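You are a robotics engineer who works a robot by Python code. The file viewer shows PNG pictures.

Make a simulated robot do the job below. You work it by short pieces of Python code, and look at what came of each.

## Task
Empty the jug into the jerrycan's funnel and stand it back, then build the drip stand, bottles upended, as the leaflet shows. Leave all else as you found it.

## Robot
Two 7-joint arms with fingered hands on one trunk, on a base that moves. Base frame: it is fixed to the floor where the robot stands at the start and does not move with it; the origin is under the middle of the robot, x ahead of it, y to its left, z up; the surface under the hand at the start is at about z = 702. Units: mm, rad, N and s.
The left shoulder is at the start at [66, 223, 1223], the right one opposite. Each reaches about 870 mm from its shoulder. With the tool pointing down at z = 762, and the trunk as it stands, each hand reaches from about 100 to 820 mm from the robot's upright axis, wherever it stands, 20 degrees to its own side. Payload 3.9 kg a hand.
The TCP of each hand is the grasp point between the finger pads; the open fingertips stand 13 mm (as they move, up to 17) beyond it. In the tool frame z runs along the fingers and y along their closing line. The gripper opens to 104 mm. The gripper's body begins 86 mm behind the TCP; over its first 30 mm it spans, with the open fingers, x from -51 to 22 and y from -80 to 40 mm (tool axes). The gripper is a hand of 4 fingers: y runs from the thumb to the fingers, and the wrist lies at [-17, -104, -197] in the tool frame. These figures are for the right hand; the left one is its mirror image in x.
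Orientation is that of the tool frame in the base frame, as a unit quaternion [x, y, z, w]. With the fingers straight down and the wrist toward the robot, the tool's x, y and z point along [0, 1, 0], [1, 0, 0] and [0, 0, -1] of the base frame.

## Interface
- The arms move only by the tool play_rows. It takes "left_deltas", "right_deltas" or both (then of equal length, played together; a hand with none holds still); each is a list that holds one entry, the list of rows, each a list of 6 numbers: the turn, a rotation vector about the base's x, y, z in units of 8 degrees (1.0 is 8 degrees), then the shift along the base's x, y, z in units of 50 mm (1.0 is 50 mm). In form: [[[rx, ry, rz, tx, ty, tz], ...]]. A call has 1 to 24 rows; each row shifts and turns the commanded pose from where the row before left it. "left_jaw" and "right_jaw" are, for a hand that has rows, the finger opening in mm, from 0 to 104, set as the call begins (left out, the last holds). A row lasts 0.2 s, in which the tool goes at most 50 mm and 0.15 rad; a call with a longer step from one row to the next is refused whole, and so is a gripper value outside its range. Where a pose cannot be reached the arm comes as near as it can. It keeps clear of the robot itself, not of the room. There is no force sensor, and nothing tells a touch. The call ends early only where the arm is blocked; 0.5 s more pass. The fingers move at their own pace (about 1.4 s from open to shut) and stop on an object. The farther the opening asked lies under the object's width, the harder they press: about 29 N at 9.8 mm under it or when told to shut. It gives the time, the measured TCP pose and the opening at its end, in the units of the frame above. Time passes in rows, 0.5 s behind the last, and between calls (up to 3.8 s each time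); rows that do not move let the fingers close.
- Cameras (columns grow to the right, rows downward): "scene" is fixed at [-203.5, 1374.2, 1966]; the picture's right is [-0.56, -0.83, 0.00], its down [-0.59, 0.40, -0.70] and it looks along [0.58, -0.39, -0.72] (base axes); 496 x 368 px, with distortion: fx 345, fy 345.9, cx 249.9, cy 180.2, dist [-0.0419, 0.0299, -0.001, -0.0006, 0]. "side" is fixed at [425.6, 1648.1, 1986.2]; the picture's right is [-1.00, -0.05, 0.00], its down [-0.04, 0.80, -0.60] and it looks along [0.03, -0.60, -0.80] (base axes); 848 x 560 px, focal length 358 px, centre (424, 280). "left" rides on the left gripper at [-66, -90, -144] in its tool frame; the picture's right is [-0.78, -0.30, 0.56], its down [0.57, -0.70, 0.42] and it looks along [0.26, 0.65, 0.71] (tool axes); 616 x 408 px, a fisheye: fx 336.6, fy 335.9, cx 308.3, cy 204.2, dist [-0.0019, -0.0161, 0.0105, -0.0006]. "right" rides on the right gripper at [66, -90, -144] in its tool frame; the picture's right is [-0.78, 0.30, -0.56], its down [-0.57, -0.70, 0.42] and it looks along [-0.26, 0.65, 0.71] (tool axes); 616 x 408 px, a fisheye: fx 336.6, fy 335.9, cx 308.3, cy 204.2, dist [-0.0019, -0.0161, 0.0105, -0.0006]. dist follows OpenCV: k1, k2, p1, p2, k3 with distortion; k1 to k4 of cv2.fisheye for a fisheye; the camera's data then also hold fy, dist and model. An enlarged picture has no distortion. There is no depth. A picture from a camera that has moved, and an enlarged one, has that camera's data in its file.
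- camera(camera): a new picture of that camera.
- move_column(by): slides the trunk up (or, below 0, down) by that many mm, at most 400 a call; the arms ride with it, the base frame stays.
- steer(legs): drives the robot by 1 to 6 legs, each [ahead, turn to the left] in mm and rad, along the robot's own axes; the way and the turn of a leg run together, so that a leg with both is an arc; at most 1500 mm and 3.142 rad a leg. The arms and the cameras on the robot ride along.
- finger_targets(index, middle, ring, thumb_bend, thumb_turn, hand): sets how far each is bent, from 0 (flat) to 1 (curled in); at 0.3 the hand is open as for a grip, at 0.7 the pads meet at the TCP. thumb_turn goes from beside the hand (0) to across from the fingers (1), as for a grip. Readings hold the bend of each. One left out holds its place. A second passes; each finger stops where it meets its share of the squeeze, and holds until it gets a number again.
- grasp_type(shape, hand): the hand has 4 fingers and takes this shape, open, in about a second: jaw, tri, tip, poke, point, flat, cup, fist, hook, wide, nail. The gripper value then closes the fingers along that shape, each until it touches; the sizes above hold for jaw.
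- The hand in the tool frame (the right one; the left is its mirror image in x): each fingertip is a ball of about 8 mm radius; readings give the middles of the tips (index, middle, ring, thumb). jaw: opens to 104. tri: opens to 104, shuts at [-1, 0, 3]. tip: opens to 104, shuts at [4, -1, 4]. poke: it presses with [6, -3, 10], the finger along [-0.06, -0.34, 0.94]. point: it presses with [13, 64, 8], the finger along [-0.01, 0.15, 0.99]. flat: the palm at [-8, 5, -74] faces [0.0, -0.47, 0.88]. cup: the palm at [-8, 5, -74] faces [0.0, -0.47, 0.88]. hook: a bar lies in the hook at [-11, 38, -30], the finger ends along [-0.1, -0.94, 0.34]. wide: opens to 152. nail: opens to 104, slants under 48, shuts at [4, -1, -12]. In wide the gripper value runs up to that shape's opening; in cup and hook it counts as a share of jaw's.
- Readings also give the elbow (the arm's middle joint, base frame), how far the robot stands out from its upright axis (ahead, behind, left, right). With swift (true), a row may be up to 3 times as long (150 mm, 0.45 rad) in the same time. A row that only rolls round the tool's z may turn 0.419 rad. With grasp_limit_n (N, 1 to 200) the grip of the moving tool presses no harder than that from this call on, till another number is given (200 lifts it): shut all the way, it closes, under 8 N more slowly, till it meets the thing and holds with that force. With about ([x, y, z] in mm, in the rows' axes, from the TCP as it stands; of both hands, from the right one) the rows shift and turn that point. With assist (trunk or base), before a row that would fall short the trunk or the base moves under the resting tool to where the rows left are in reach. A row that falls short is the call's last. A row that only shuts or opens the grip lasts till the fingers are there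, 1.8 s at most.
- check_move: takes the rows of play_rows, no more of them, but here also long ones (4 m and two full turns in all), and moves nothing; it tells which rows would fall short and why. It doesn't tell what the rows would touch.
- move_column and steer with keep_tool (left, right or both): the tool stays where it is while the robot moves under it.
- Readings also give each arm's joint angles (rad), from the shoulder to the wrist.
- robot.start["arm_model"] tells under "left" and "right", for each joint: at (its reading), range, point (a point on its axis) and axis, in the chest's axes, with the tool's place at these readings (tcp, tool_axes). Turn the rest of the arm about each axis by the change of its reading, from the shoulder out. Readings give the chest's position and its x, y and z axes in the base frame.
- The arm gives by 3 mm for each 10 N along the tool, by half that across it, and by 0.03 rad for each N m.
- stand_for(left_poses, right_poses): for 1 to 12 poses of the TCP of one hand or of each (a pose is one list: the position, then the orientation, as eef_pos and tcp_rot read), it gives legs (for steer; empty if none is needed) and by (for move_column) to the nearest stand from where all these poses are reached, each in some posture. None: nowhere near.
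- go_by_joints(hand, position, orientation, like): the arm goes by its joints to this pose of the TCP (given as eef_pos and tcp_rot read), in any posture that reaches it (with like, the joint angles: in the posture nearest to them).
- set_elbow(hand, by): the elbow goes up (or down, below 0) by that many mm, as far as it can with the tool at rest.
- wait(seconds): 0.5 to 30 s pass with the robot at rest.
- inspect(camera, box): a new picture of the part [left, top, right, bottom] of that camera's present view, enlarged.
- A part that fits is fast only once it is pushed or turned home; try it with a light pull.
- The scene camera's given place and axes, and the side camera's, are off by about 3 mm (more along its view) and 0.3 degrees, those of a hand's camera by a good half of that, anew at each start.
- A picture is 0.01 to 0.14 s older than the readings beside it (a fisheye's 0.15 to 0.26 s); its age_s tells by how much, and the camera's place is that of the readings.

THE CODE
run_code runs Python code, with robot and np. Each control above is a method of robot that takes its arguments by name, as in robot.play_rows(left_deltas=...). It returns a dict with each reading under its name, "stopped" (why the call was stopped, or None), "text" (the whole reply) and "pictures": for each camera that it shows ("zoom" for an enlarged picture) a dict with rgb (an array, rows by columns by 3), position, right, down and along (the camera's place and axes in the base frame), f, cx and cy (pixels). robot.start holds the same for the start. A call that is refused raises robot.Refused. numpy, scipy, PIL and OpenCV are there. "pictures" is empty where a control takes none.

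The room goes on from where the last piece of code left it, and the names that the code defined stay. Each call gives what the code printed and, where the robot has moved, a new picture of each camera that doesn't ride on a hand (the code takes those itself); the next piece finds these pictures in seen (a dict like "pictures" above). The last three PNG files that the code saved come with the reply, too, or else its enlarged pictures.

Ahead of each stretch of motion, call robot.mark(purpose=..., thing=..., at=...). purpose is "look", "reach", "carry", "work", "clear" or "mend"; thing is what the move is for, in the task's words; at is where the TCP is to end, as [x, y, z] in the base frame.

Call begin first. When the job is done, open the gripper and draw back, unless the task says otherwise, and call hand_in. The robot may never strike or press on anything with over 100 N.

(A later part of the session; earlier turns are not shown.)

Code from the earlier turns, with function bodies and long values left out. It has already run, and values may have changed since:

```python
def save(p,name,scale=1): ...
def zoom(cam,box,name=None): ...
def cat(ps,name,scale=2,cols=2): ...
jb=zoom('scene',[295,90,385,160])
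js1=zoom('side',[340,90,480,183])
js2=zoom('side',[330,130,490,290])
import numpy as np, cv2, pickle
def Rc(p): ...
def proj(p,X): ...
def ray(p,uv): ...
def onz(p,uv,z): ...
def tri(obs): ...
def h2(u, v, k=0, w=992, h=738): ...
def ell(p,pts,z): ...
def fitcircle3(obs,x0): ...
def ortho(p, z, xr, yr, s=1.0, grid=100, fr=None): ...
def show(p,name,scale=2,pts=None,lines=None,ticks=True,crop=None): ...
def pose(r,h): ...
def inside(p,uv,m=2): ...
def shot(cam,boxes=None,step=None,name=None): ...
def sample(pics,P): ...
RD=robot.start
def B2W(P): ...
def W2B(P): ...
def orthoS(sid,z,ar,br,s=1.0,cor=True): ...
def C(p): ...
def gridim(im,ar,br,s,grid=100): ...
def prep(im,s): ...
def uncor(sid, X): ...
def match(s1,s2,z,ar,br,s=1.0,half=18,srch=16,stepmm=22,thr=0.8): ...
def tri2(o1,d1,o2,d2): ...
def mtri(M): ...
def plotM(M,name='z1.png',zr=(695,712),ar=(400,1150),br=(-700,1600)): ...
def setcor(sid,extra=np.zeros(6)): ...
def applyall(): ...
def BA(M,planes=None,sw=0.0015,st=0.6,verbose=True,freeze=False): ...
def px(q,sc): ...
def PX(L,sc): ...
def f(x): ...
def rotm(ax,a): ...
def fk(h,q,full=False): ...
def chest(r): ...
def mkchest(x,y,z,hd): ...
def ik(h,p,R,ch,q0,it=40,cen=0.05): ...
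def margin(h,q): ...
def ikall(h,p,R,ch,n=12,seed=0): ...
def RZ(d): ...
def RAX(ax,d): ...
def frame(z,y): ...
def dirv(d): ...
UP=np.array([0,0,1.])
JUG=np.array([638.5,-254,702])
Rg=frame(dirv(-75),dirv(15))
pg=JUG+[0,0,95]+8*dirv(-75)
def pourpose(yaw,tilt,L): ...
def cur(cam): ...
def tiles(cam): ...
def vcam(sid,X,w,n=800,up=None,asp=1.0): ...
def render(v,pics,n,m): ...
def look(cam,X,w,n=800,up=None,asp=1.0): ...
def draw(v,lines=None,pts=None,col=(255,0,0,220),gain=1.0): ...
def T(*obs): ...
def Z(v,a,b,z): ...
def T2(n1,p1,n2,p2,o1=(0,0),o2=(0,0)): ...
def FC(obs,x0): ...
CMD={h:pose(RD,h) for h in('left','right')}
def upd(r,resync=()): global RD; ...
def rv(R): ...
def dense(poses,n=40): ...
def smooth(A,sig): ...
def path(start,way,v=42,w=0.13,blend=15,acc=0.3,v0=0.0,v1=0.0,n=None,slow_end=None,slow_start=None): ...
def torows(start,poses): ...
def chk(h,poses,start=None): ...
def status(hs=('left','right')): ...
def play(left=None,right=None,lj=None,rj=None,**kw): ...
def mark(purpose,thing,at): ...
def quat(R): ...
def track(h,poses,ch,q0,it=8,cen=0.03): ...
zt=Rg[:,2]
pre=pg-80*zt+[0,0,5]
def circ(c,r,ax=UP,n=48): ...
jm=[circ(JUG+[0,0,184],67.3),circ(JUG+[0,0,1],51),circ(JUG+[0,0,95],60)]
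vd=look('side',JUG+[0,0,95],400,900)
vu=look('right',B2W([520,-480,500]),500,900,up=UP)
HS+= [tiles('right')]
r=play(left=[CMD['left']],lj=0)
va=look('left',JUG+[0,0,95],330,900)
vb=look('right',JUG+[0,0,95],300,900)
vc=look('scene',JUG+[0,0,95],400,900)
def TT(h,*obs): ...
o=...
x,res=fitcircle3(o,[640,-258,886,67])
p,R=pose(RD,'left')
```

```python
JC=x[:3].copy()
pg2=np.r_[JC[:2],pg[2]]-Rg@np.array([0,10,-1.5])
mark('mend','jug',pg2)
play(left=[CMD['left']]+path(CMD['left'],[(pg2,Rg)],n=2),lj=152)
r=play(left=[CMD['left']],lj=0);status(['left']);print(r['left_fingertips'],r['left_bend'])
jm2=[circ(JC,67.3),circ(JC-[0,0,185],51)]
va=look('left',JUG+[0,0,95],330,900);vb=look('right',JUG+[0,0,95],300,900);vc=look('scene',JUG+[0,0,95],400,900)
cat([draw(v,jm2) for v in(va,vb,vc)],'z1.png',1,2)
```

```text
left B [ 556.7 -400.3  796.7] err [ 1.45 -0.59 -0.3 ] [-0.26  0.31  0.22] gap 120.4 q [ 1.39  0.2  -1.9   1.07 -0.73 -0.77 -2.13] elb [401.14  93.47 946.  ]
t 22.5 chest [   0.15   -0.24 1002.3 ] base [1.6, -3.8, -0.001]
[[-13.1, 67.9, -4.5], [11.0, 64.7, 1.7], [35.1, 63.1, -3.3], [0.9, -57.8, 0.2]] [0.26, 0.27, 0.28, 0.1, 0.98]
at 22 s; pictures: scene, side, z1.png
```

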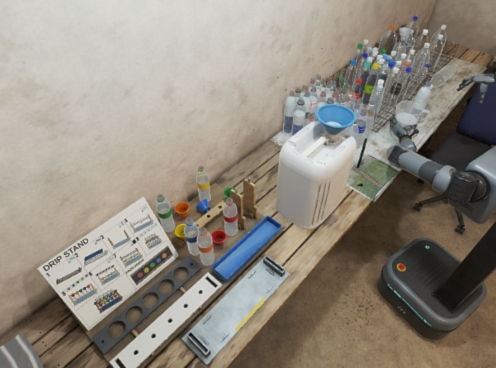

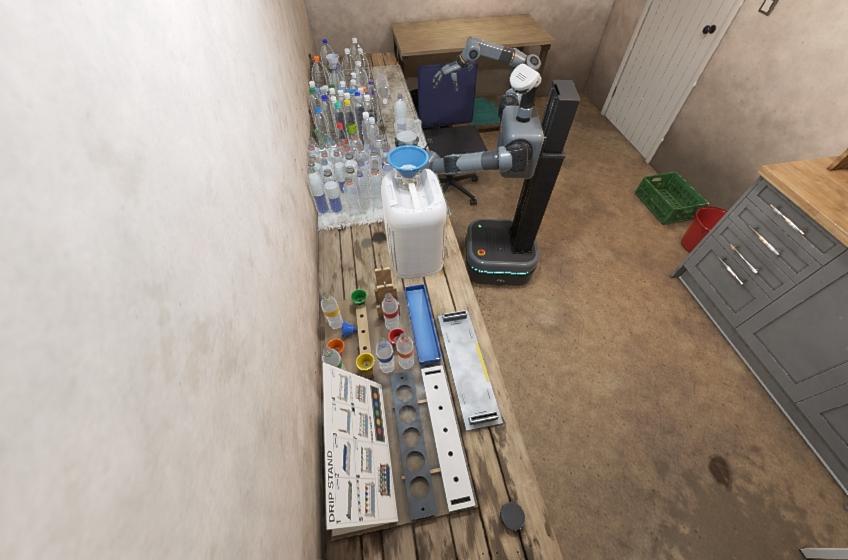

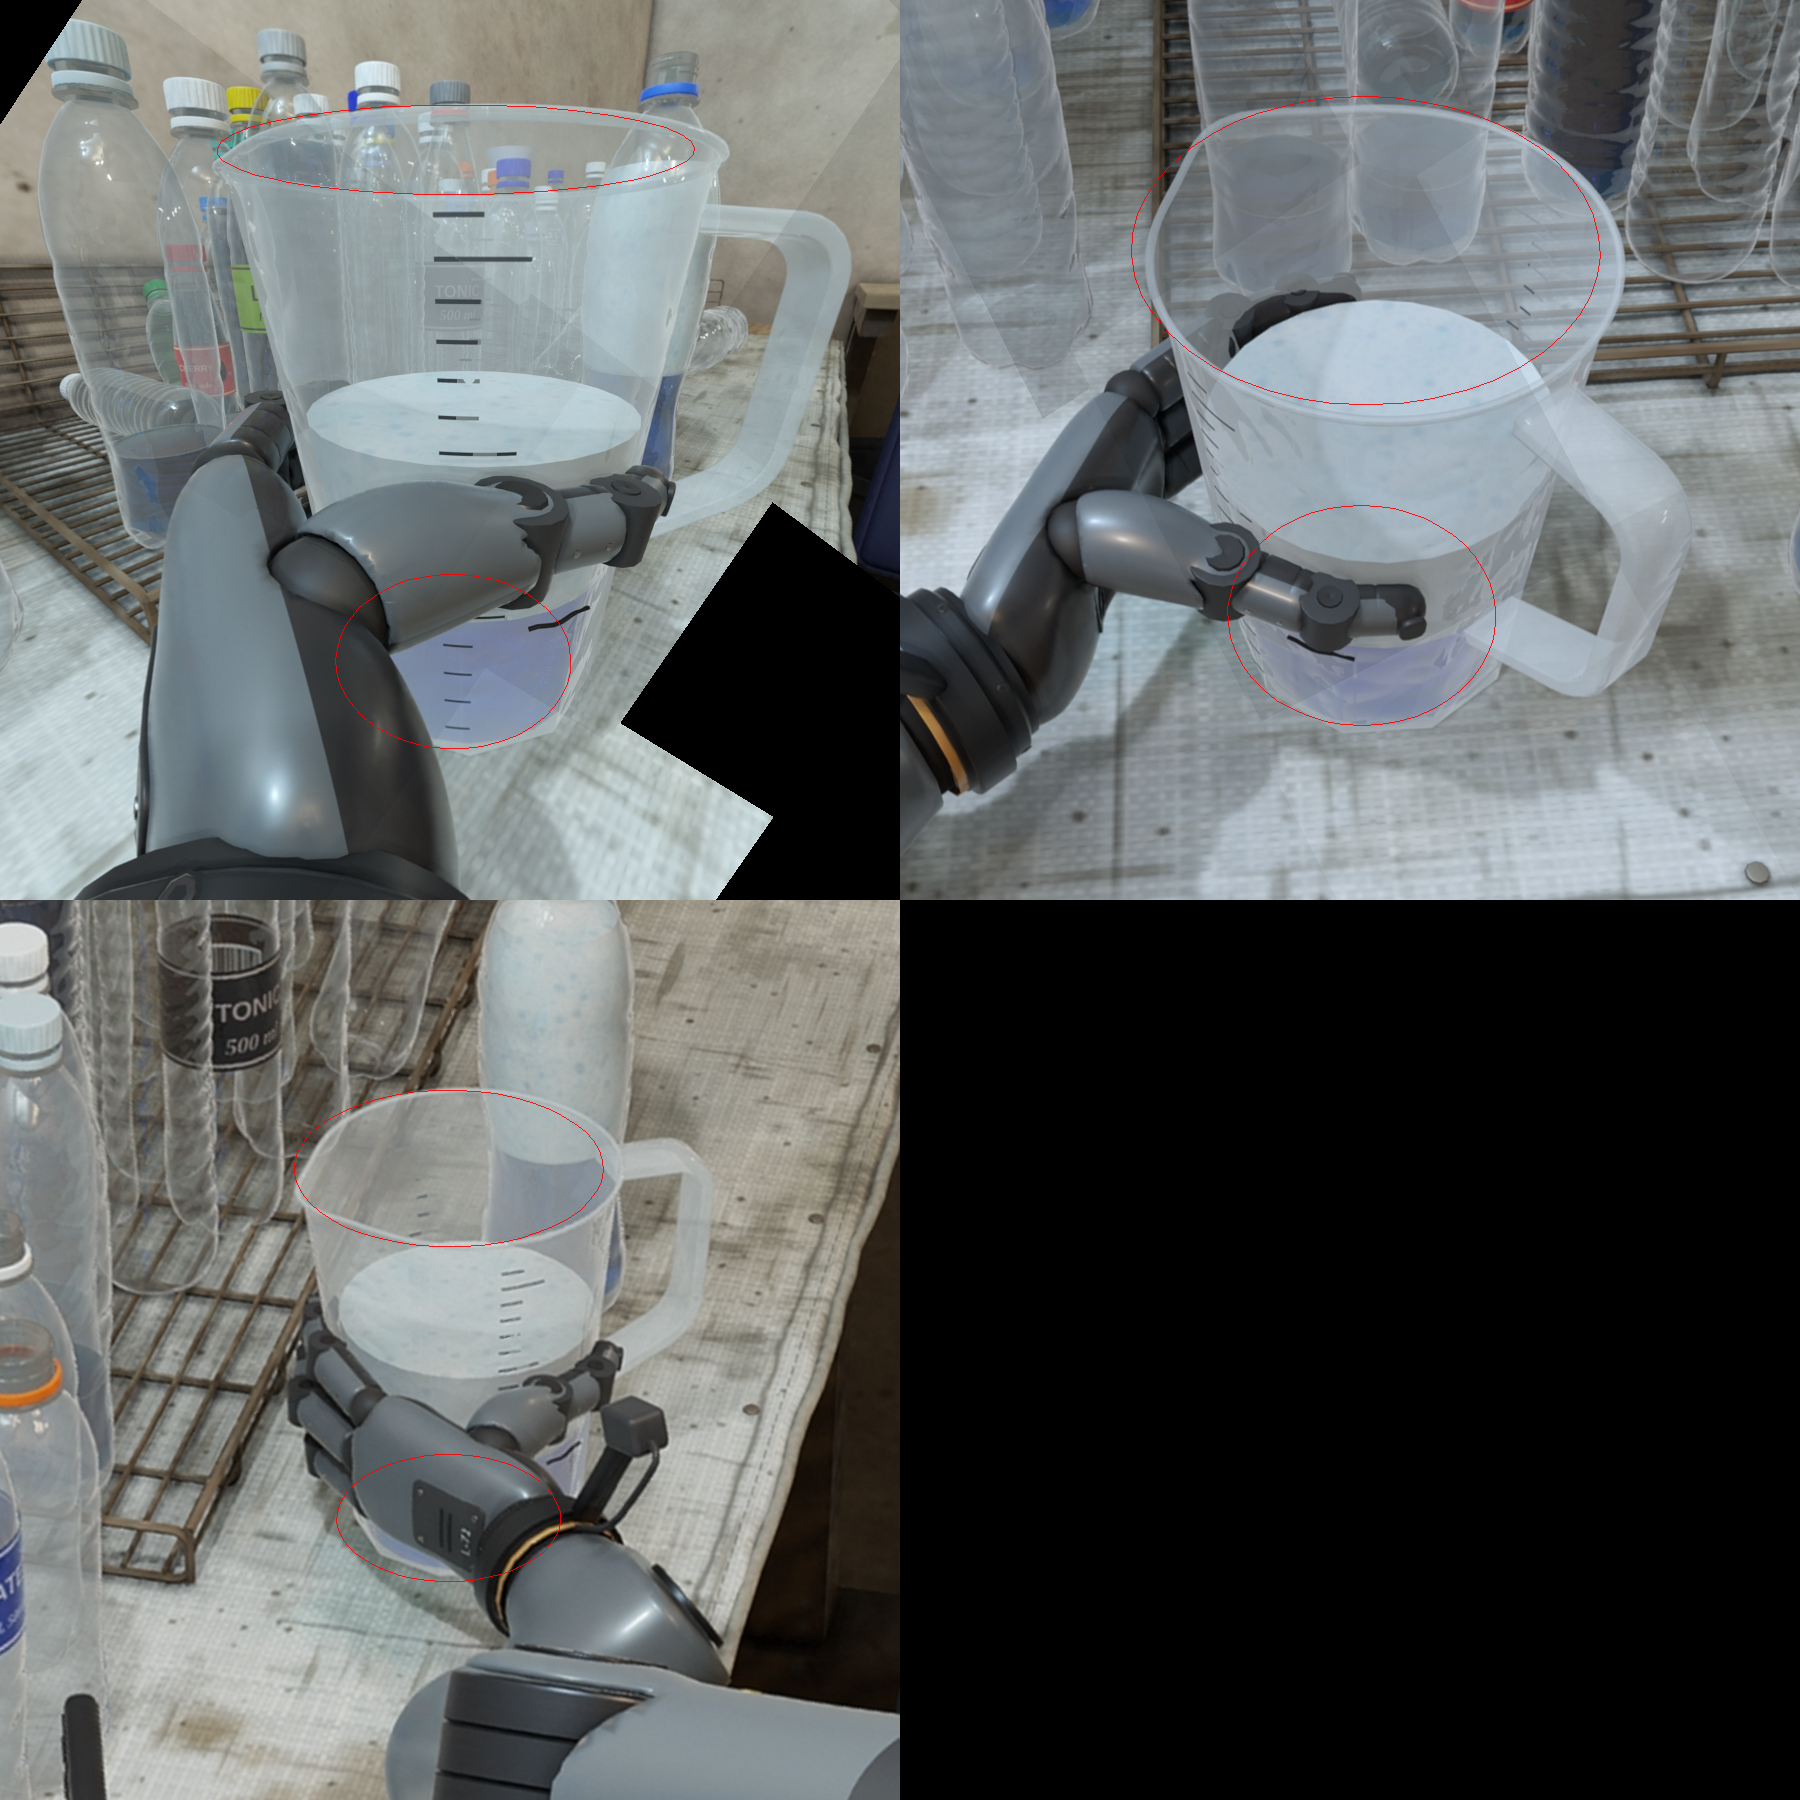

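```python
o=[(C(vb),[(1370-900,106),(1500-900,130),(1600-900,195),(1621-900,260),(1575-900,352),(1460-900,411),(1360-900,420),(1240-900,392),(1165-900,325),(1149-900,255)]),
   (C(vc),[(470,1091-900),(550,1105-900),(610,1143-900),(619,1170-900),(585,1222-900),(520,1246-900),(450,1248-900),(370,1107-900)])]
x,res=fitcircle3(o,[640,-258,886,67]);print(x,res);p,R=pose(RD,'left');print('centre in tool',R.T@(x[:3]-p))
JC=x[:3].copy();jc_t=R.T@(JC-p);ja_t=R.T@UP
sp,e=tri([(C(vb),(1200-900,133)),(C(vc),(297,1202-900)),(C(va),(214,165))]);print('spout',sp,e,np.degrees(np.arctan2(*(sp-JC)[1::-1])));sp_t=R.T@(sp-p)
def jugmodel():
    p,R=pose(RD,'left');c=p+R@jc_t;a=R@ja_t;return [circ(c,67.3,a),circ(c-185*a,51,a),np.array([c,p+R@sp_t])]
pgc=CMD['left'][0].copy()
mark('carry','jug',pgc+[0,0,30])
r=play(left=path(CMD['left'],[(pgc+[0,0,30],Rg)],v=9));status(['left']);print(r['left_fingertips'],r['left_bend'])
va=look('left',JUG+[0,0,125],330,900);vb=look('right',JUG+[0,0,125],300,900);vc=look('scene',JUG+[0,0,125],400,900)
cat([draw(v,jugmodel()) for v in(va,vb,vc)],'z1.png',1,2)
```

```text
[ 638.24 -263.43  885.83   68.28] [ 1.23  0.05  1.96  0.34 -1.92 -1.85 -1.27  0.   -0.72 -1.38 -0.41 -0.09  1.11  1.04  2.21  2.16 -0.8  -1.68]
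centre in tool [-89.14   3.95   2.45]
spout [ 683.26 -199.68  888.26] [1.66 1.55 0.2 ] 54.768759961872604
left B [ 555.77 -399.46  826.7 ] err [ 0.51  0.24 -0.3 ] [-0.09  0.24  0.17] gap 102.7 q [ 1.45  0.25 -1.88  1.17 -0.66 -0.78 -2.19] elb [408.43  99.57 967.6 ]
t 25.1 chest [   1.21   -0.08 1004.8 ] base [1.6, -3.8, -0.001]
[[-13.2, 69.1, -3.7], [10.6, 65.5, 0.7], [34.6, 63.9, -2.2], [-1.0, -57.7, 1.2]] [0.25, 0.27, 0.27, 0.4, 0.98]
at 25 s; pictures: scene, side, z1.png
```

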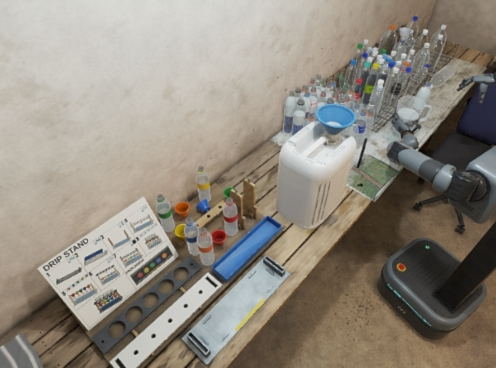

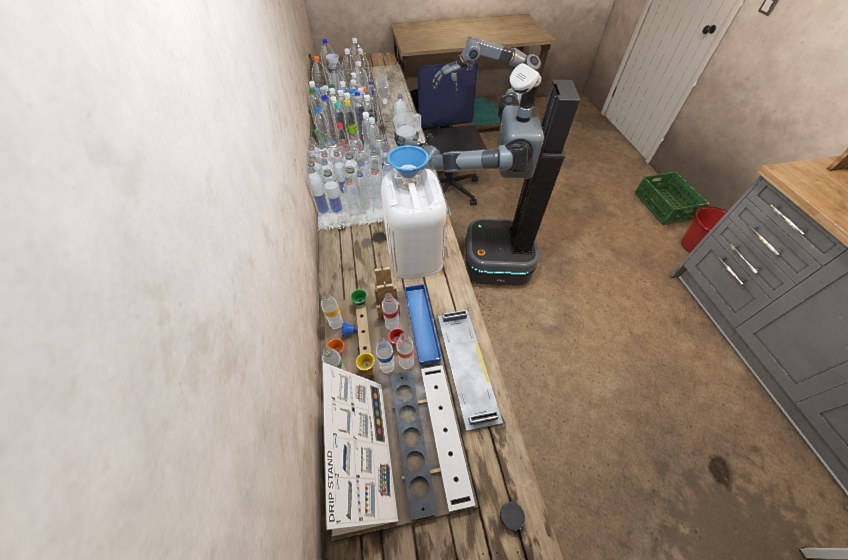

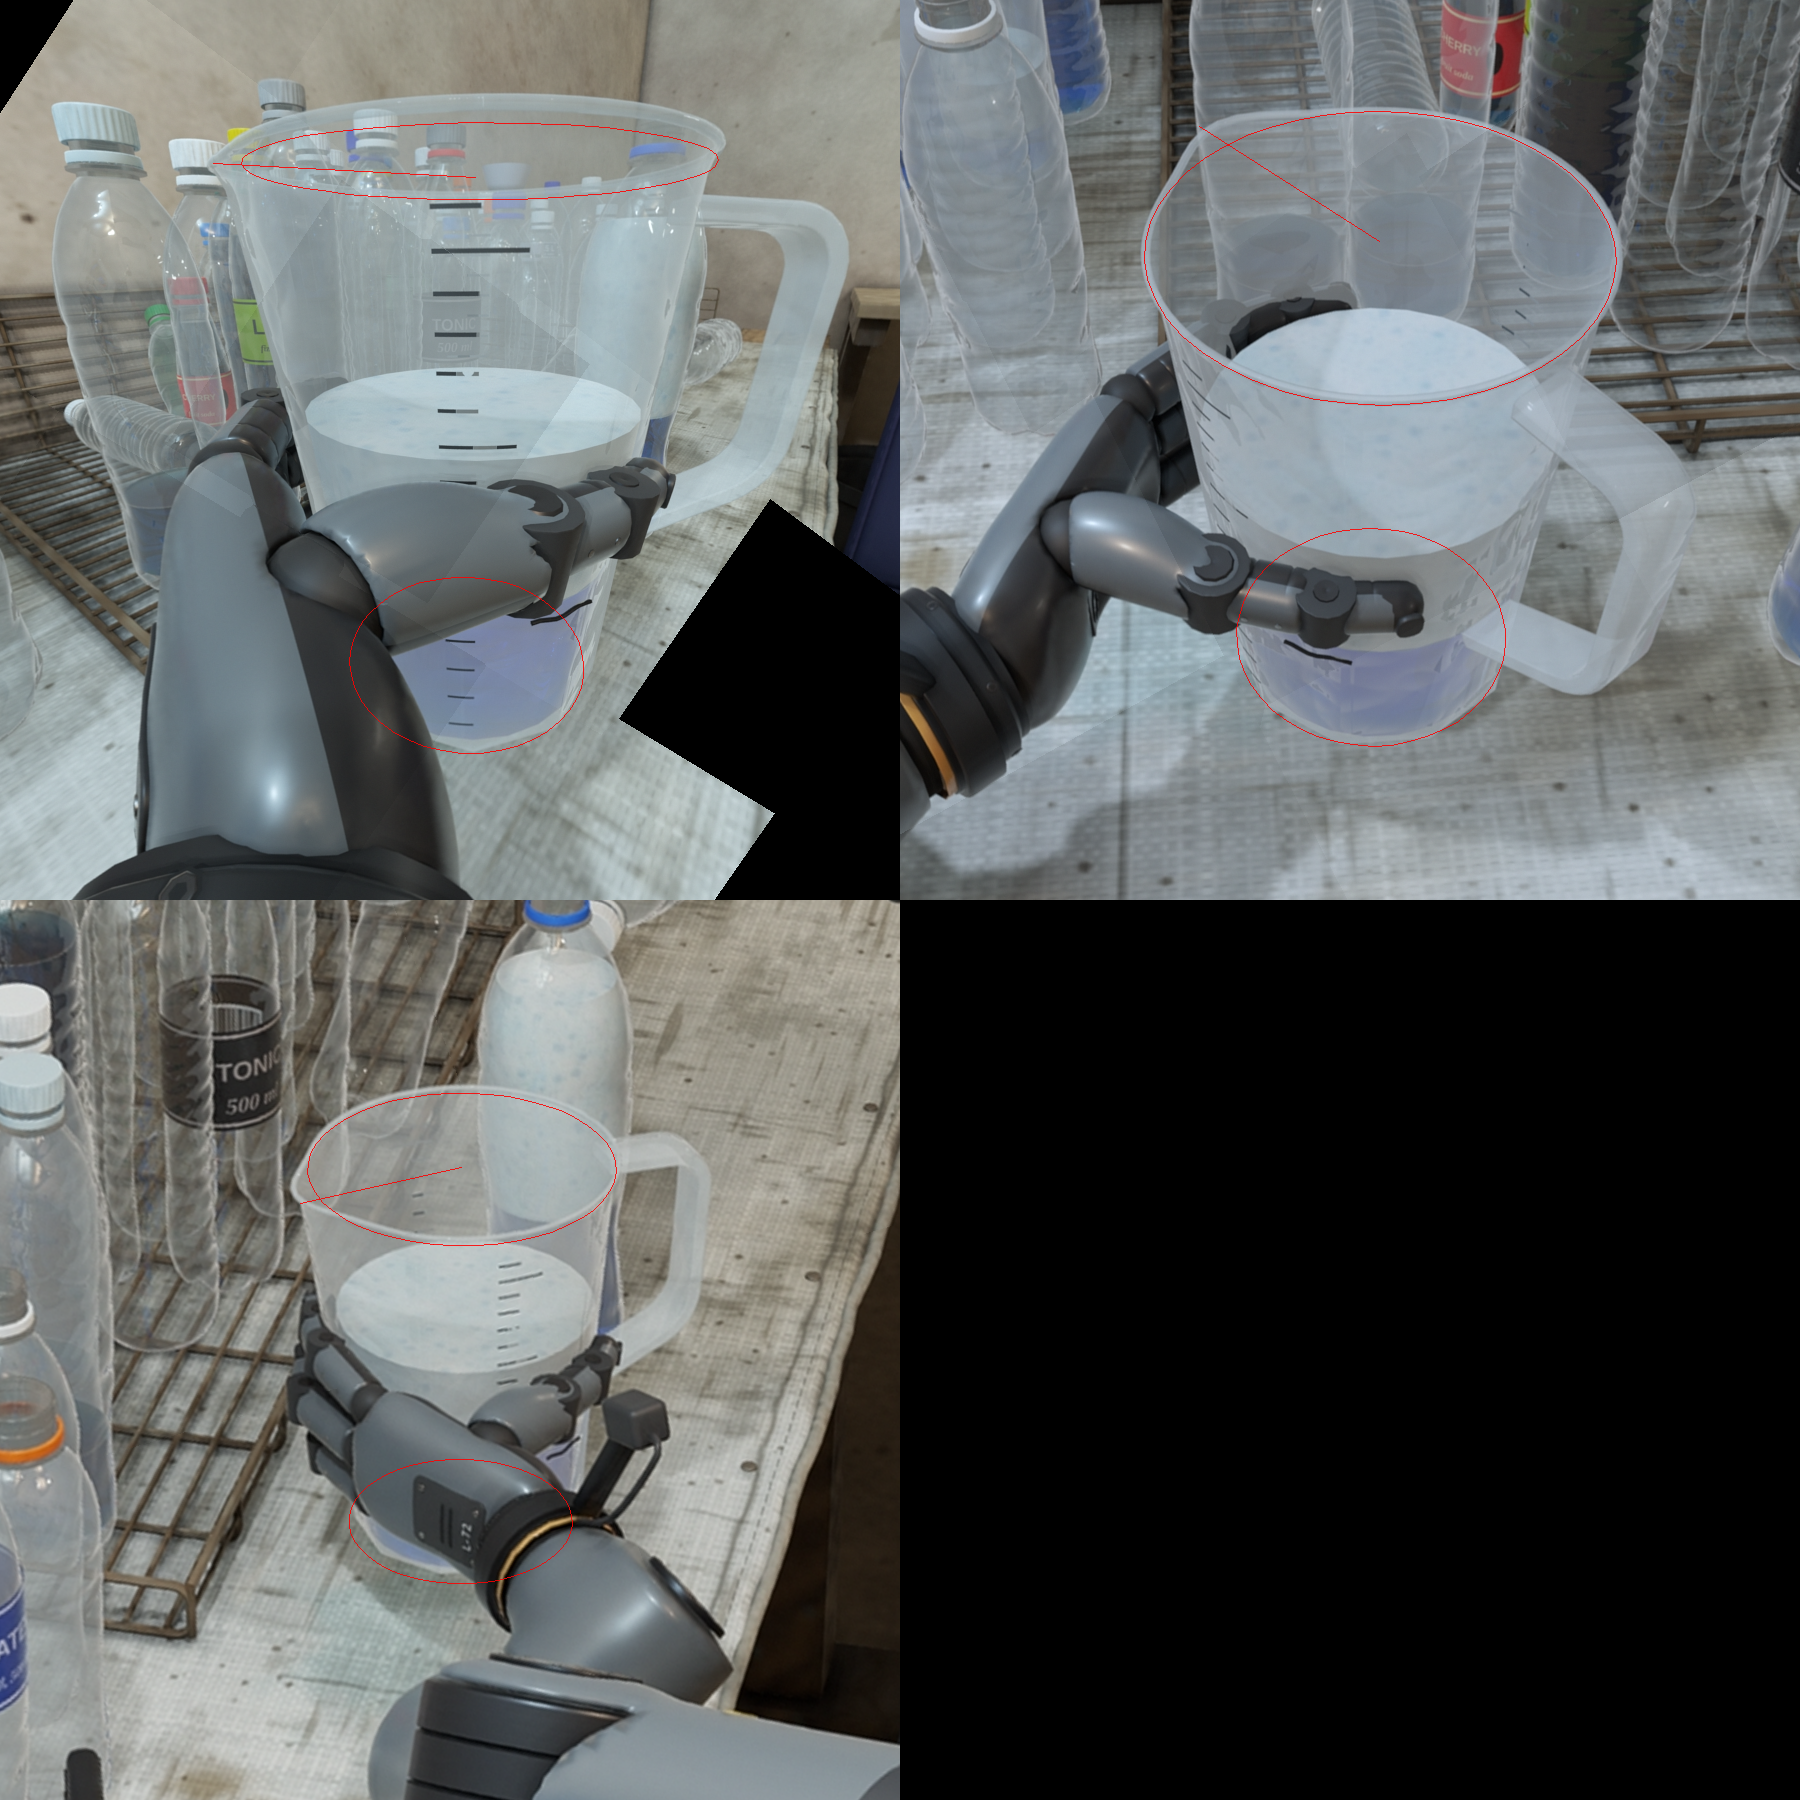

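```python
print('horn',tri([(C(jb),h2(1605,490,1)),(C(js1),h2(1030,953))]), 'grip hollow',tri([(C(jb),h2(1530,590,1)),(C(js2),h2(1008,348))]))
def handpts(h,tips=None,gap=None):
    # spheres (x,y,z,r) in the tool frame
    sx=1 if h=='right' else -1
    if tips is None:
        g=gap/2+8;tips=[[sx*12,g,3],[sx*-11,g,4],[sx*-35,g,0],[0,-g,1]]
    S=[]
    def seg(a,b,r0,r1,n=6):
        for t in np.linspace(0,1,n): S.append(np.r_[np.array(a,float)*(1-t)+np.array(b,float)*t,r0*(1-t)+r1*t])
    for kx,t in zip((13,-10,-33),tips[:3]):
        k=np.array([sx*kx,31,-78.]);t=np.array(t,float);d=t-k;L=np.linalg.norm(d);u=d/L;nrm=np.array([0,u[2],-u[1]])
        bulge=np.sqrt(max(48**2-(L/2)**2,16));pip=k+d*0.5+nrm*min(bulge,25)
        seg(k,pip,11,10);seg(pip,t,10,8)
    t=np.array(tips[3],float);k=np.array([sx*8,-23,-93.]);mid=k*.5+t*.5+[0,-3,0]
    seg(k,mid,14,12);seg(mid,t,11,8)
    for x in(8,-13,-35): seg([sx*x,22,-84],[sx*x,-52,-125],16,17)
    seg([sx*-17,-66,-147],[sx*-17,-104,-197],43,52,4)
    S.append([sx*72,-96,-155,22])
    return np.array(S,float)
def clr_funnel(P,r):
    rho=np.hypot(P[:,0]-555,P[:,1]-449);d=np.where(P[:,2]>1162,np.hypot(np.maximum(rho-80,0),P[:,2]-1162),rho-np.clip(80-(1150-P[:,2])*0.7,30,80))
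    B=W2B(P);q=np.abs(B-[640,397,890])-[118,150,200];d2=np.linalg.norm(np.maximum(q,0),axis=1)+np.minimum(q.max(1),0)
    return (d-r).min(),(d2-r).min()
HP=handpts('left',RD['left_fingertips'])
jc_t=jc_t+[-2,0,0];sp_t=sp_t+[0,0,0]
sd_t=sp_t-jc_t;sd_t-=ja_t*(sd_t@ja_t);sd_t/=np.linalg.norm(sd_t)
JP=np.concatenate([circ(jc_t-ja_t*s,67.5-s*0.09,ja_t,24) for s in np.linspace(0,186,10)]+[[sp_t-ja_t*s-sd_t*s*0.15 for s in range(0,180,15)]])
ALLP=np.r_[HP,np.c_[JP,np.zeros(len(JP))]]
SD=78.
def pourpose(t,sdir=SD):
    R=RAX(np.cross(UP,dirv(sdir)),t)@RZ(sdir-54.8)@Rg
    h=np.interp(t,[0,20,35,50,60,70,80,90,110,130],[105,100,90,72,60,48,38,30,26,26]);back=np.interp(t,[0,20,35,50,70,90,110,130],[125,75,42,32,26,22,14,8])
    L=np.array([555,449,1162+h])-back*dirv(sdir);return L-R@sp_t,R
for t in range(0,131,10):
    p,R=pourpose(t);print(t,p,np.array(clr_funnel(ALLP[:,:3]@R.T+p,ALLP[:,3])))
carry=[(pgc+[-15,45,130],Rg),(np.array([580,-30,1080.]),RZ(10)@Rg),(np.array([540,170,1170.]),RZ(20)@Rg),pourpose(0),pourpose(10),pourpose(20),pourpose(30)]
cp=path(CMD['left'],carry,v=36,w=0.09,blend=30,acc=0.15);print(len(cp),min(min(clr_funnel(ALLP[:,:3]@R.T+p,ALLP[:,3])) for p,R in cp))
print(chk('left',cp[1::2]+[pourpose(t) for t in range(40,131,10)]))
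for o in track('left',cp[::3]+[pourpose(t) for t in range(40,131,10)],chest(RD),RD['left_joint angles'],cen=0.0): print(o[0],round(o[1],1),W2B(o[3][3]))
```

```text
horn (array([ 491.36,  401.29, 1075.36]), array([0.41, 0.41])) grip hollow (array([ 456.65,  479.19, 1084.52]), array([0.18, 0.18]))
0 [ 507.83  249.97 1174.88] [32.23 43.68]
10 [ 509.95  259.96 1187.58] [24.61 43.76]
20 [ 512.67  272.75 1202.62] [17.03 46.12]
30 [ 515.43  285.76 1215.3 ] [11.48 48.86]
40 [ 517.33  294.69 1226.53] [ 8.46 54.17]
50 [ 518.39  299.68 1235.68] [ 6.58 61.54]
60 [ 519.46  304.71 1244.78] [ 8.88 71.35]
70 [ 521.29  313.29 1253.19] [11.91 78.9 ]
80 [ 523.62  324.27 1262.29] [16.04 82.49]
90 [ 526.62  338.36 1271.49] [20.27 88.  ]
100 [ 530.61  357.15 1284.28] [27.79 98.56]
110 [ 535.09  378.21 1294.2 ] [26. 98.]
120 [ 539.73  400.07 1302.9 ] [26. 98.]
130 [ 544.63  423.12 1308.11] [26. 98.]
30 11.47768728454746
every row is in reach
left fingertips at the last pose, as now bent (base frame): [[580.0, 389.0, 1257.0], [578.0, 374.0, 1277.0], [571.0, 357.0, 1292.0], [516.0, 459.0, 1342.0]]
[ 1.45  0.26 -1.88  1.17 -0.66 -0.78 -2.19] 0.0 [409.68 100.32 969.22]
[ 1.51  0.38 -1.85  1.35 -0.6  -0.79 -2.27] 0.0 [420.74 125.67 996.58]
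[ 1.62  0.62 -1.82  1.66 -0.47 -0.82 -2.38] 0.0 [ 428.14  183.16 1049.89]
[ 1.72  0.94 -1.81  1.98 -0.35 -0.85 -2.48] 0.0 [ 409.91  263.56 1099.59]
[ 1.83  1.27 -1.82  2.22 -0.23 -0.79 -2.57] 0.0 [ 361.02  343.16 1133.6 ]
[ 1.91  1.64 -1.85  2.38 -0.13 -0.65 -2.68] 0.0 [ 283.83  417.05 1134.89]
[ 1.99  2.   -1.85  2.47  0.11 -0.47 -2.94] 0.0 [ 196.21  462.55 1108.14]
[ 1.73  2.32 -1.59  2.49  0.26 -0.24 -2.98] 0.7 [ 104.88  470.64 1093.36]
[ 1.77  2.33 -1.59  2.47  0.39 -0.22 -2.85] 0.0 [ 102.34  471.17 1089.59]
[ 1.79  2.33 -1.59  2.46  0.46 -0.22 -2.78] 0.0 [ 103.12  471.55 1088.29]
[ 1.83  2.32 -1.59  2.46  0.56 -0.24 -2.66] 0.0 [ 105.85  472.36 1085.91]
[ 1.88  2.31 -1.61  2.46  0.62 -0.28 -2.54] 0.0 [ 109.99  473.37 1082.85]
[ 1.93  2.3  -1.62  2.46  0.68 -0.32 -2.41] 0.0 [ 114.74  474.17 1080.63]
[ 1.97  2.29 -1.63  2.45  0.74 -0.35 -2.29] 0.0 [ 118.89  474.7  1079.2 ]
[ 2.    2.28 -1.62  2.44  0.82 -0.38 -2.18] 0.0 [ 123.05  474.96 1078.94]
[ 2.03  2.26 -1.61  2.41  0.91 -0.4  -2.08] 0.0 [ 127.08  475.02 1079.49]
[ 2.06  2.25 -1.58  2.36  1.04 -0.43 -2.02] 0.0 [ 132.18  474.74 1081.89]
[ 2.08  2.23 -1.55  2.3   1.17 -0.45 -1.96] 0.0 [ 137.13  474.37 1084.13]
[ 2.1   2.21 -1.54  2.23  1.29 -0.48 -1.9 ] 0.0 [ 142.77  473.78 1086.92]
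[ 2.13  2.18 -1.53  2.16  1.4  -0.5  -1.84] 0.0 [ 148.02  473.09 1089.61]
at 25 s; pictures: scene, side
```

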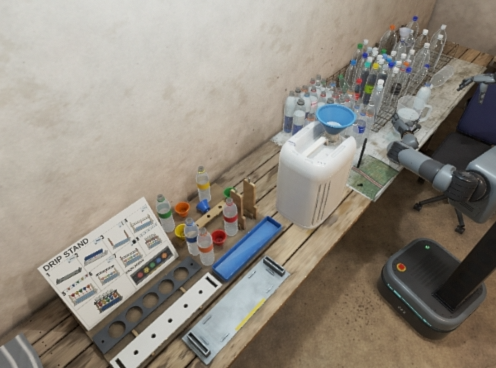

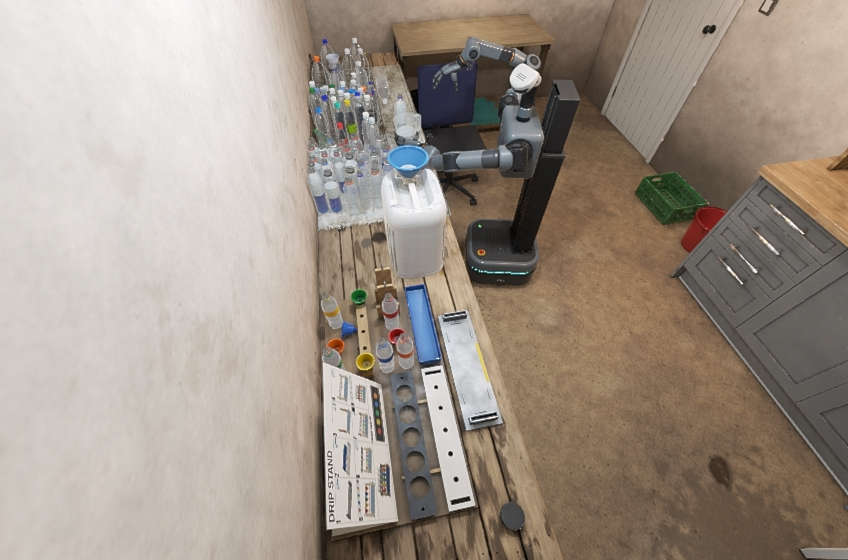

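```python
def pourpose(t,sdir=None):
    sdir=SD if sdir is None else sdir
    R=RAX(np.cross(UP,dirv(sdir)),t)@RZ(sdir-54.8)@Rg
    h=np.interp(t,[0,20,35,50,60,70,80,90,110,130],[115,110,97,79,65,50,38,30,26,26]);back=np.interp(t,[0,20,35,50,70,90,110,130],[125,75,42,32,26,22,14,8])
    L=np.array([555,449,1162+h])-back*dirv(sdir);return L-R@sp_t,R
for SD in(50,58,66,78):
    y=SD-54.8
    carry=[(pgc+[-15,45,130],Rg),(np.array([590,-30,1090.]),RZ(y*.4)@Rg),((np.array([590,-30,1090.])*.3+pourpose(20)[0]*.7+[20,0,30]),RAX(np.cross(UP,dirv(SD)),8)@RZ(y*.8)@Rg),pourpose(20),pourpose(30)]
    cp=path(CMD['left'],carry,v=36,w=0.09,blend=30,acc=0.15);full=cp+[pourpose(t) for t in range(35,131,5)]
    tr=track('left',full,chest(RD),RD['left_joint angles'],cen=0.0);Q=np.array([o[0] for o in tr])
    print(SD,len(cp),np.min([clr_funnel(ALLP[:,:3]@R.T+p,ALLP[:,3]) for p,R in full],0),Q.min(0),Q.max(0),max(W2B(o[3][3])[0] for o in tr),max(W2B(o[3][5])[0] for o in tr[-20:]))
```

```text
50 29 [11.69 40.56] [-0.73  0.26 -1.88  1.17 -0.83 -0.8  -2.35] [ 1.76  1.75  1.14  2.11 -0.2   0.84 -0.3 ] 427.90767718430277 453.70977104668566
58 29 [11.69 50.4 ] [-0.82  0.26 -1.88  1.17 -0.83 -0.8  -2.39] [ 1.81  1.84  1.26  2.2  -0.37  0.68 -0.15] 428.03368480118706 436.5419805443853
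66 28 [11.69 50.9 ] [ 0.79  0.26 -1.88  1.17 -0.66 -0.8  -2.8 ] [ 1.93  2.53 -0.76  2.37  0.87  0.49 -0.96] 427.87359333382767 423.3761269470677
78 28 [11.69 56.21] [ 1.45  0.26 -1.88  1.17 -0.66 -0.83 -2.98] [ 2.26  2.32 -1.63  2.48  1.38 -0.28 -1.85] 427.97466387248795 411.7188474580522
at 25 s; pictures: none, as the robot has not moved
```

```python
SD=73.;y=SD-54.8
carry=[(pgc+[-15,45,130],Rg),(np.array([590,-30,1090.]),RZ(y*.4)@Rg),((np.array([590,-30,1090.])*.3+pourpose(20)[0]*.7+[20,0,30]),RAX(np.cross(UP,dirv(SD)),8)@RZ(y*.8)@Rg),pourpose(20),pourpose(28),pourpose(35)]
cp=path(CMD['left'],carry,v=40,w=0.09,blend=25,acc=0.2);print(len(cp))
t=chk('left',cp[1::2]+[pourpose(t) for t in range(40,131,10)]);print(t)
if 'fall short' not in t:
    mark('carry','jug',pourpose(35)[0]);r=play(left=cp);status(['left']);print(r['left_fingertips'],r['left_bend'])
    def pourviews(w=330):
        X=np.array([545,400,1220]);vs=[look('scene',X,w+80,900),look('side',X,w+80,900),look('left',X,w+150,900),look('right',X,w+150,900)]
        cat([draw(v,jugmodel()[::2]) if False else v for v in vs],'z1.png',1,2);return vs
    vs=pourviews()
```

```text
26
every row is in reach
left fingertips at the last pose, as now bent (base frame): [[574.0, 388.0, 1257.0], [572.0, 373.0, 1277.0], [563.0, 356.0, 1292.0], [517.0, 463.0, 1342.0]]
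left B [ 559.56  175.05 1227.5 ] err [ 1.27  0.5  -1.63] [ 0.01  0.03 -0.18] gap 102.6 q [ 1.56  2.39 -1.37  2.4   0.59 -0.   -2.69] elb [  77.74  461.95 1107.8 ]
t 31.6 chest [   0.35   -0.7  1002.3 ] base [1.6, -3.8, -0.001]
[[-14.3, 69.6, -5.7], [10.5, 67.5, 0.6], [35.1, 65.0, -1.7], [-0.3, -56.1, 0.8]] [0.24, 0.26, 0.27, 0.4, 0.98]
at 32 s; pictures: scene, side, z1.png
```

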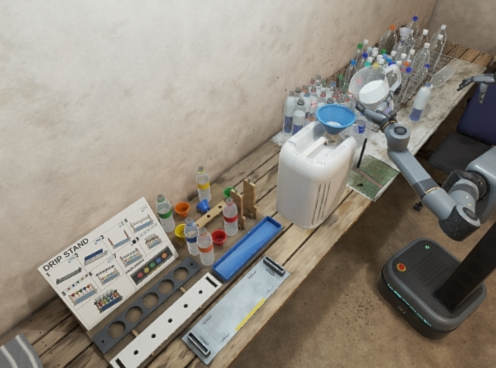

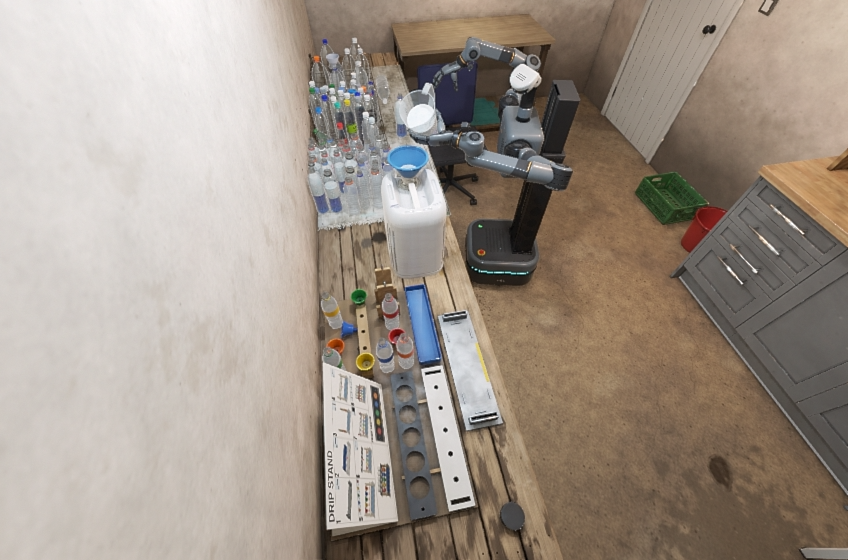

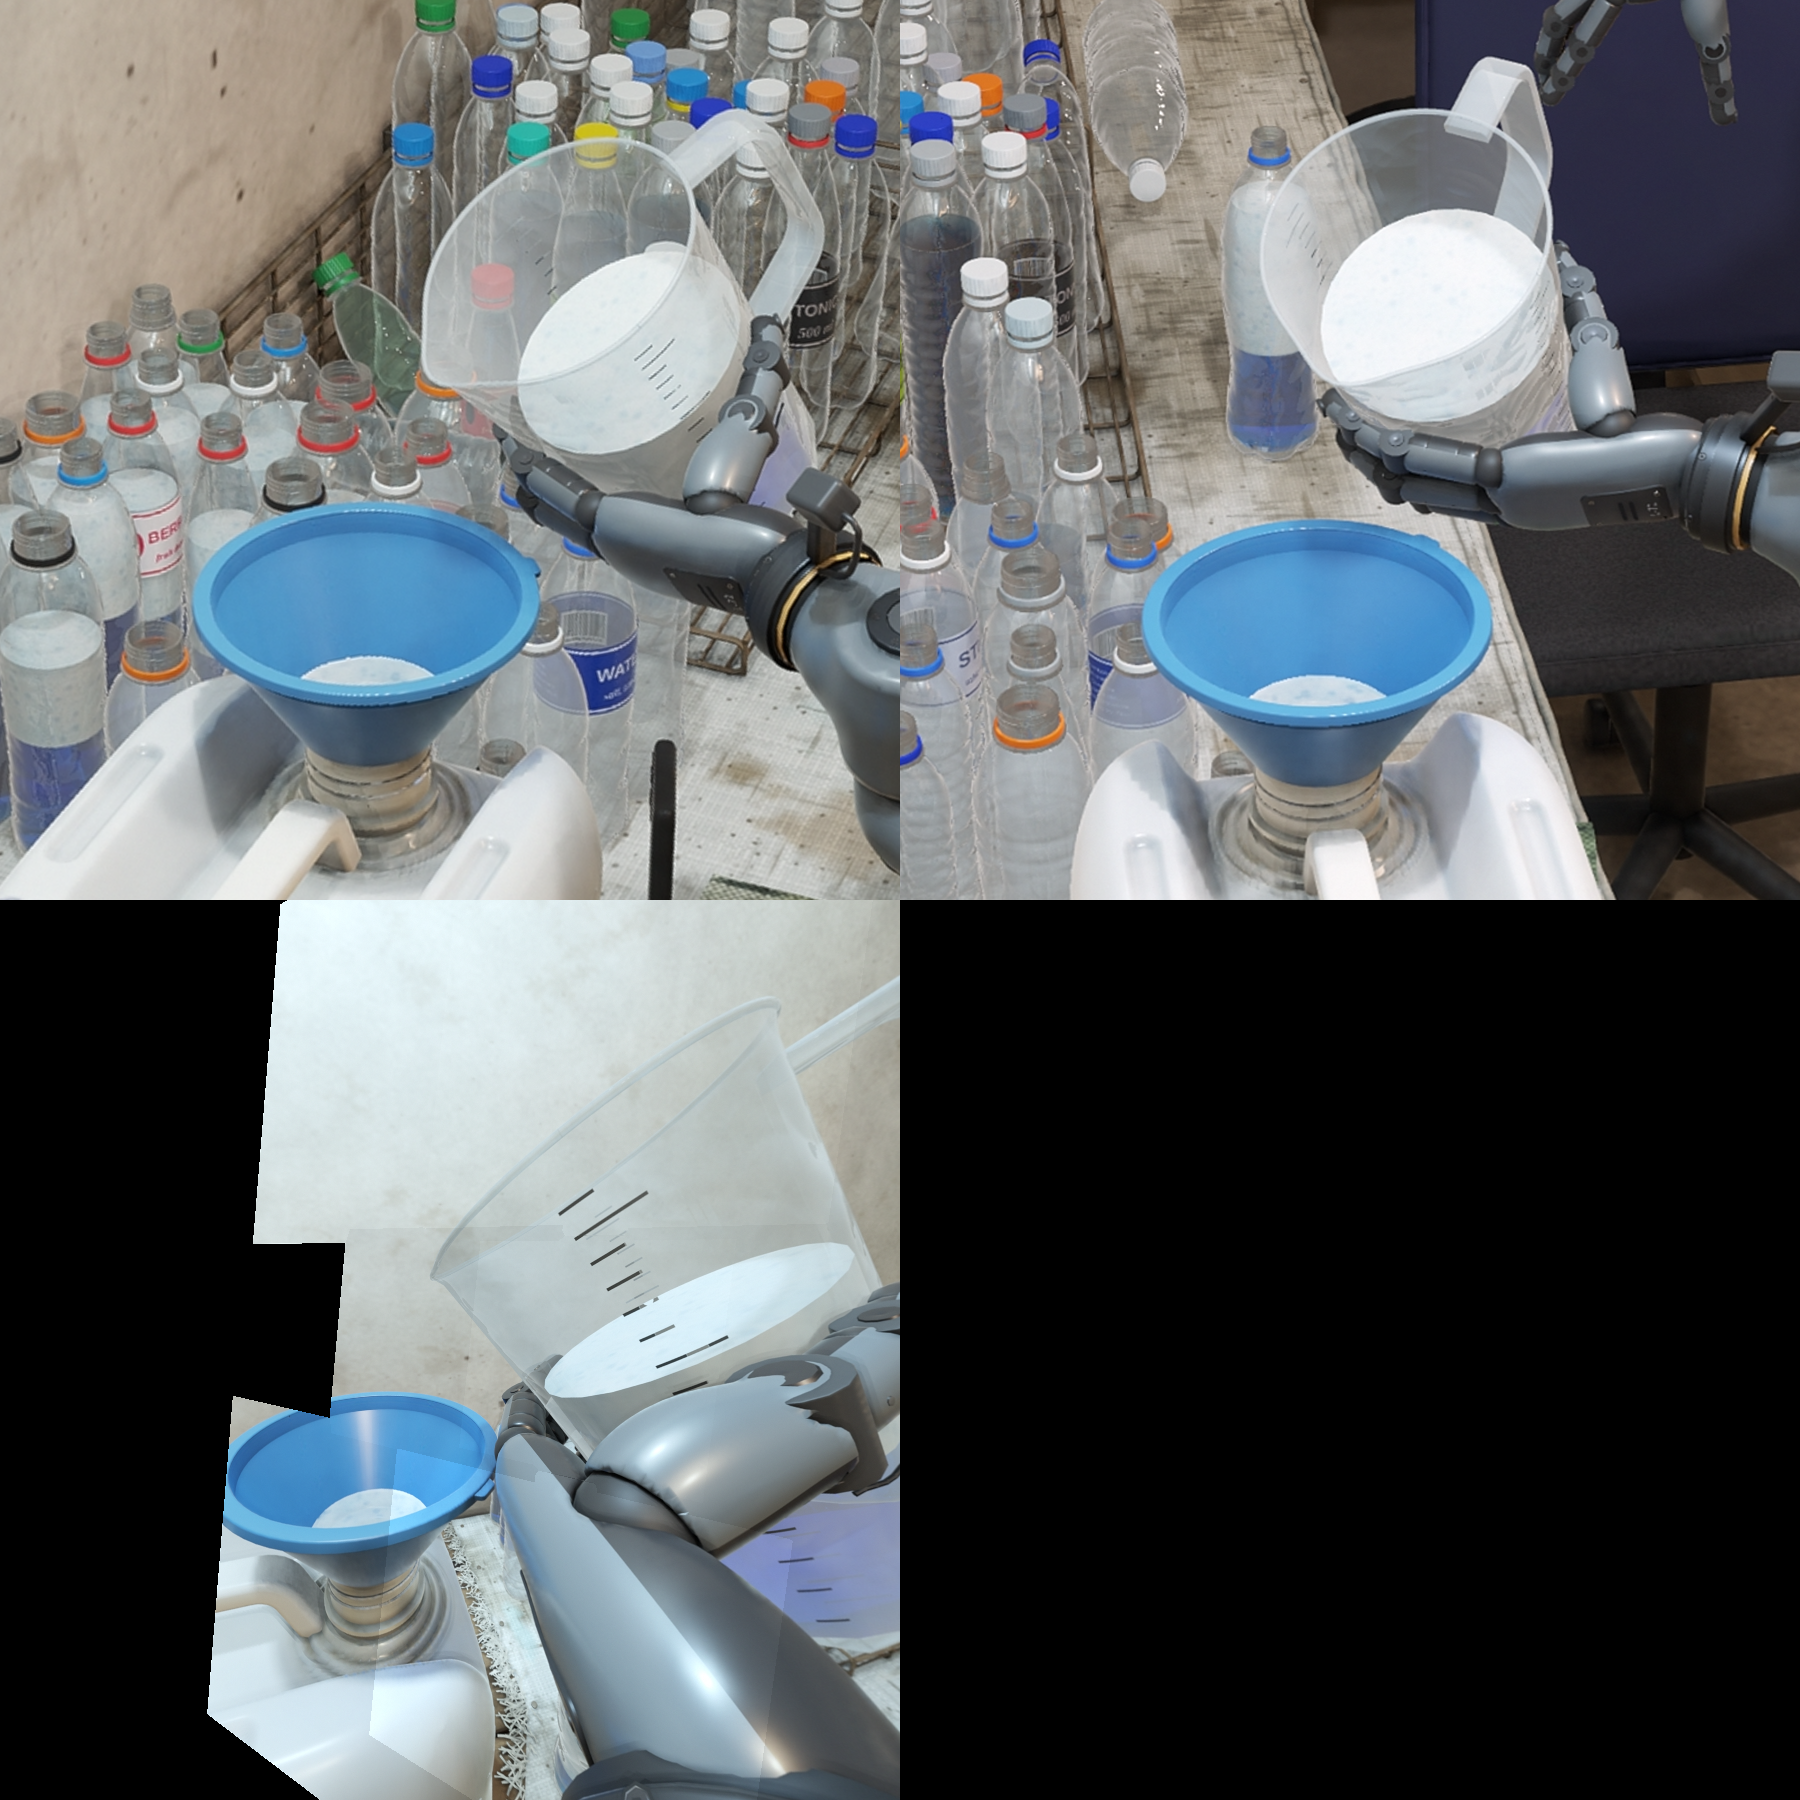

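```python
L,e=tri([(C(vs[0]),(428,374)),(C(vs[1]),(1333-900,385)),(C(vs[2]),(433,1277-900))]);p,R=pose(RD,'left');print(L,e,'model',p+R@sp_t)
def pour(t0,t1,rate):
    n=max(2,int(round(abs(t1-t0)/rate)));return [pourpose(t) for t in np.linspace(t0,t1,n+1)[1:]]
def pourviews():
    X=np.array([550,410,1210]);vs=[look('scene',X,330,750),look('side',X,330,750),look('left',X+[0,-30,0],400,750)]
    cat(vs,'z1.png',0.87,3);return vs
if np.linalg.norm(L-(p+R@sp_t))<8:
    mark('work','jug',pourpose(70)[0]);r=play(left=pour(35,60,3.2)+pour(60,69,1.5));status(['left']);print(r['left_fingertips']);vs=pourviews()
```

```text
[ 551.75  407.8  1258.74] [1.89 0.5  1.4 ] model [ 544.21  409.48 1257.35]
left B [ 568.21  192.23 1255.5 ] err [0.28 1.11 0.8 ] [0.06 0.02 0.17] gap 113.5 q [ 1.52  2.39 -1.25  2.41  0.74 -0.07 -2.18] elb [  80.47  459.15 1112.3 ]
t 34.9 chest [   1.27   -0.3  1001.1 ] base [1.6, -3.8, -0.001]
[[-13.4, 67.3, -2.4], [10.9, 63.7, 1.8], [34.9, 62.6, -2.5], [4.1, -59.2, 1.3]]
at 41 s; pictures: scene, side, z1.png
```

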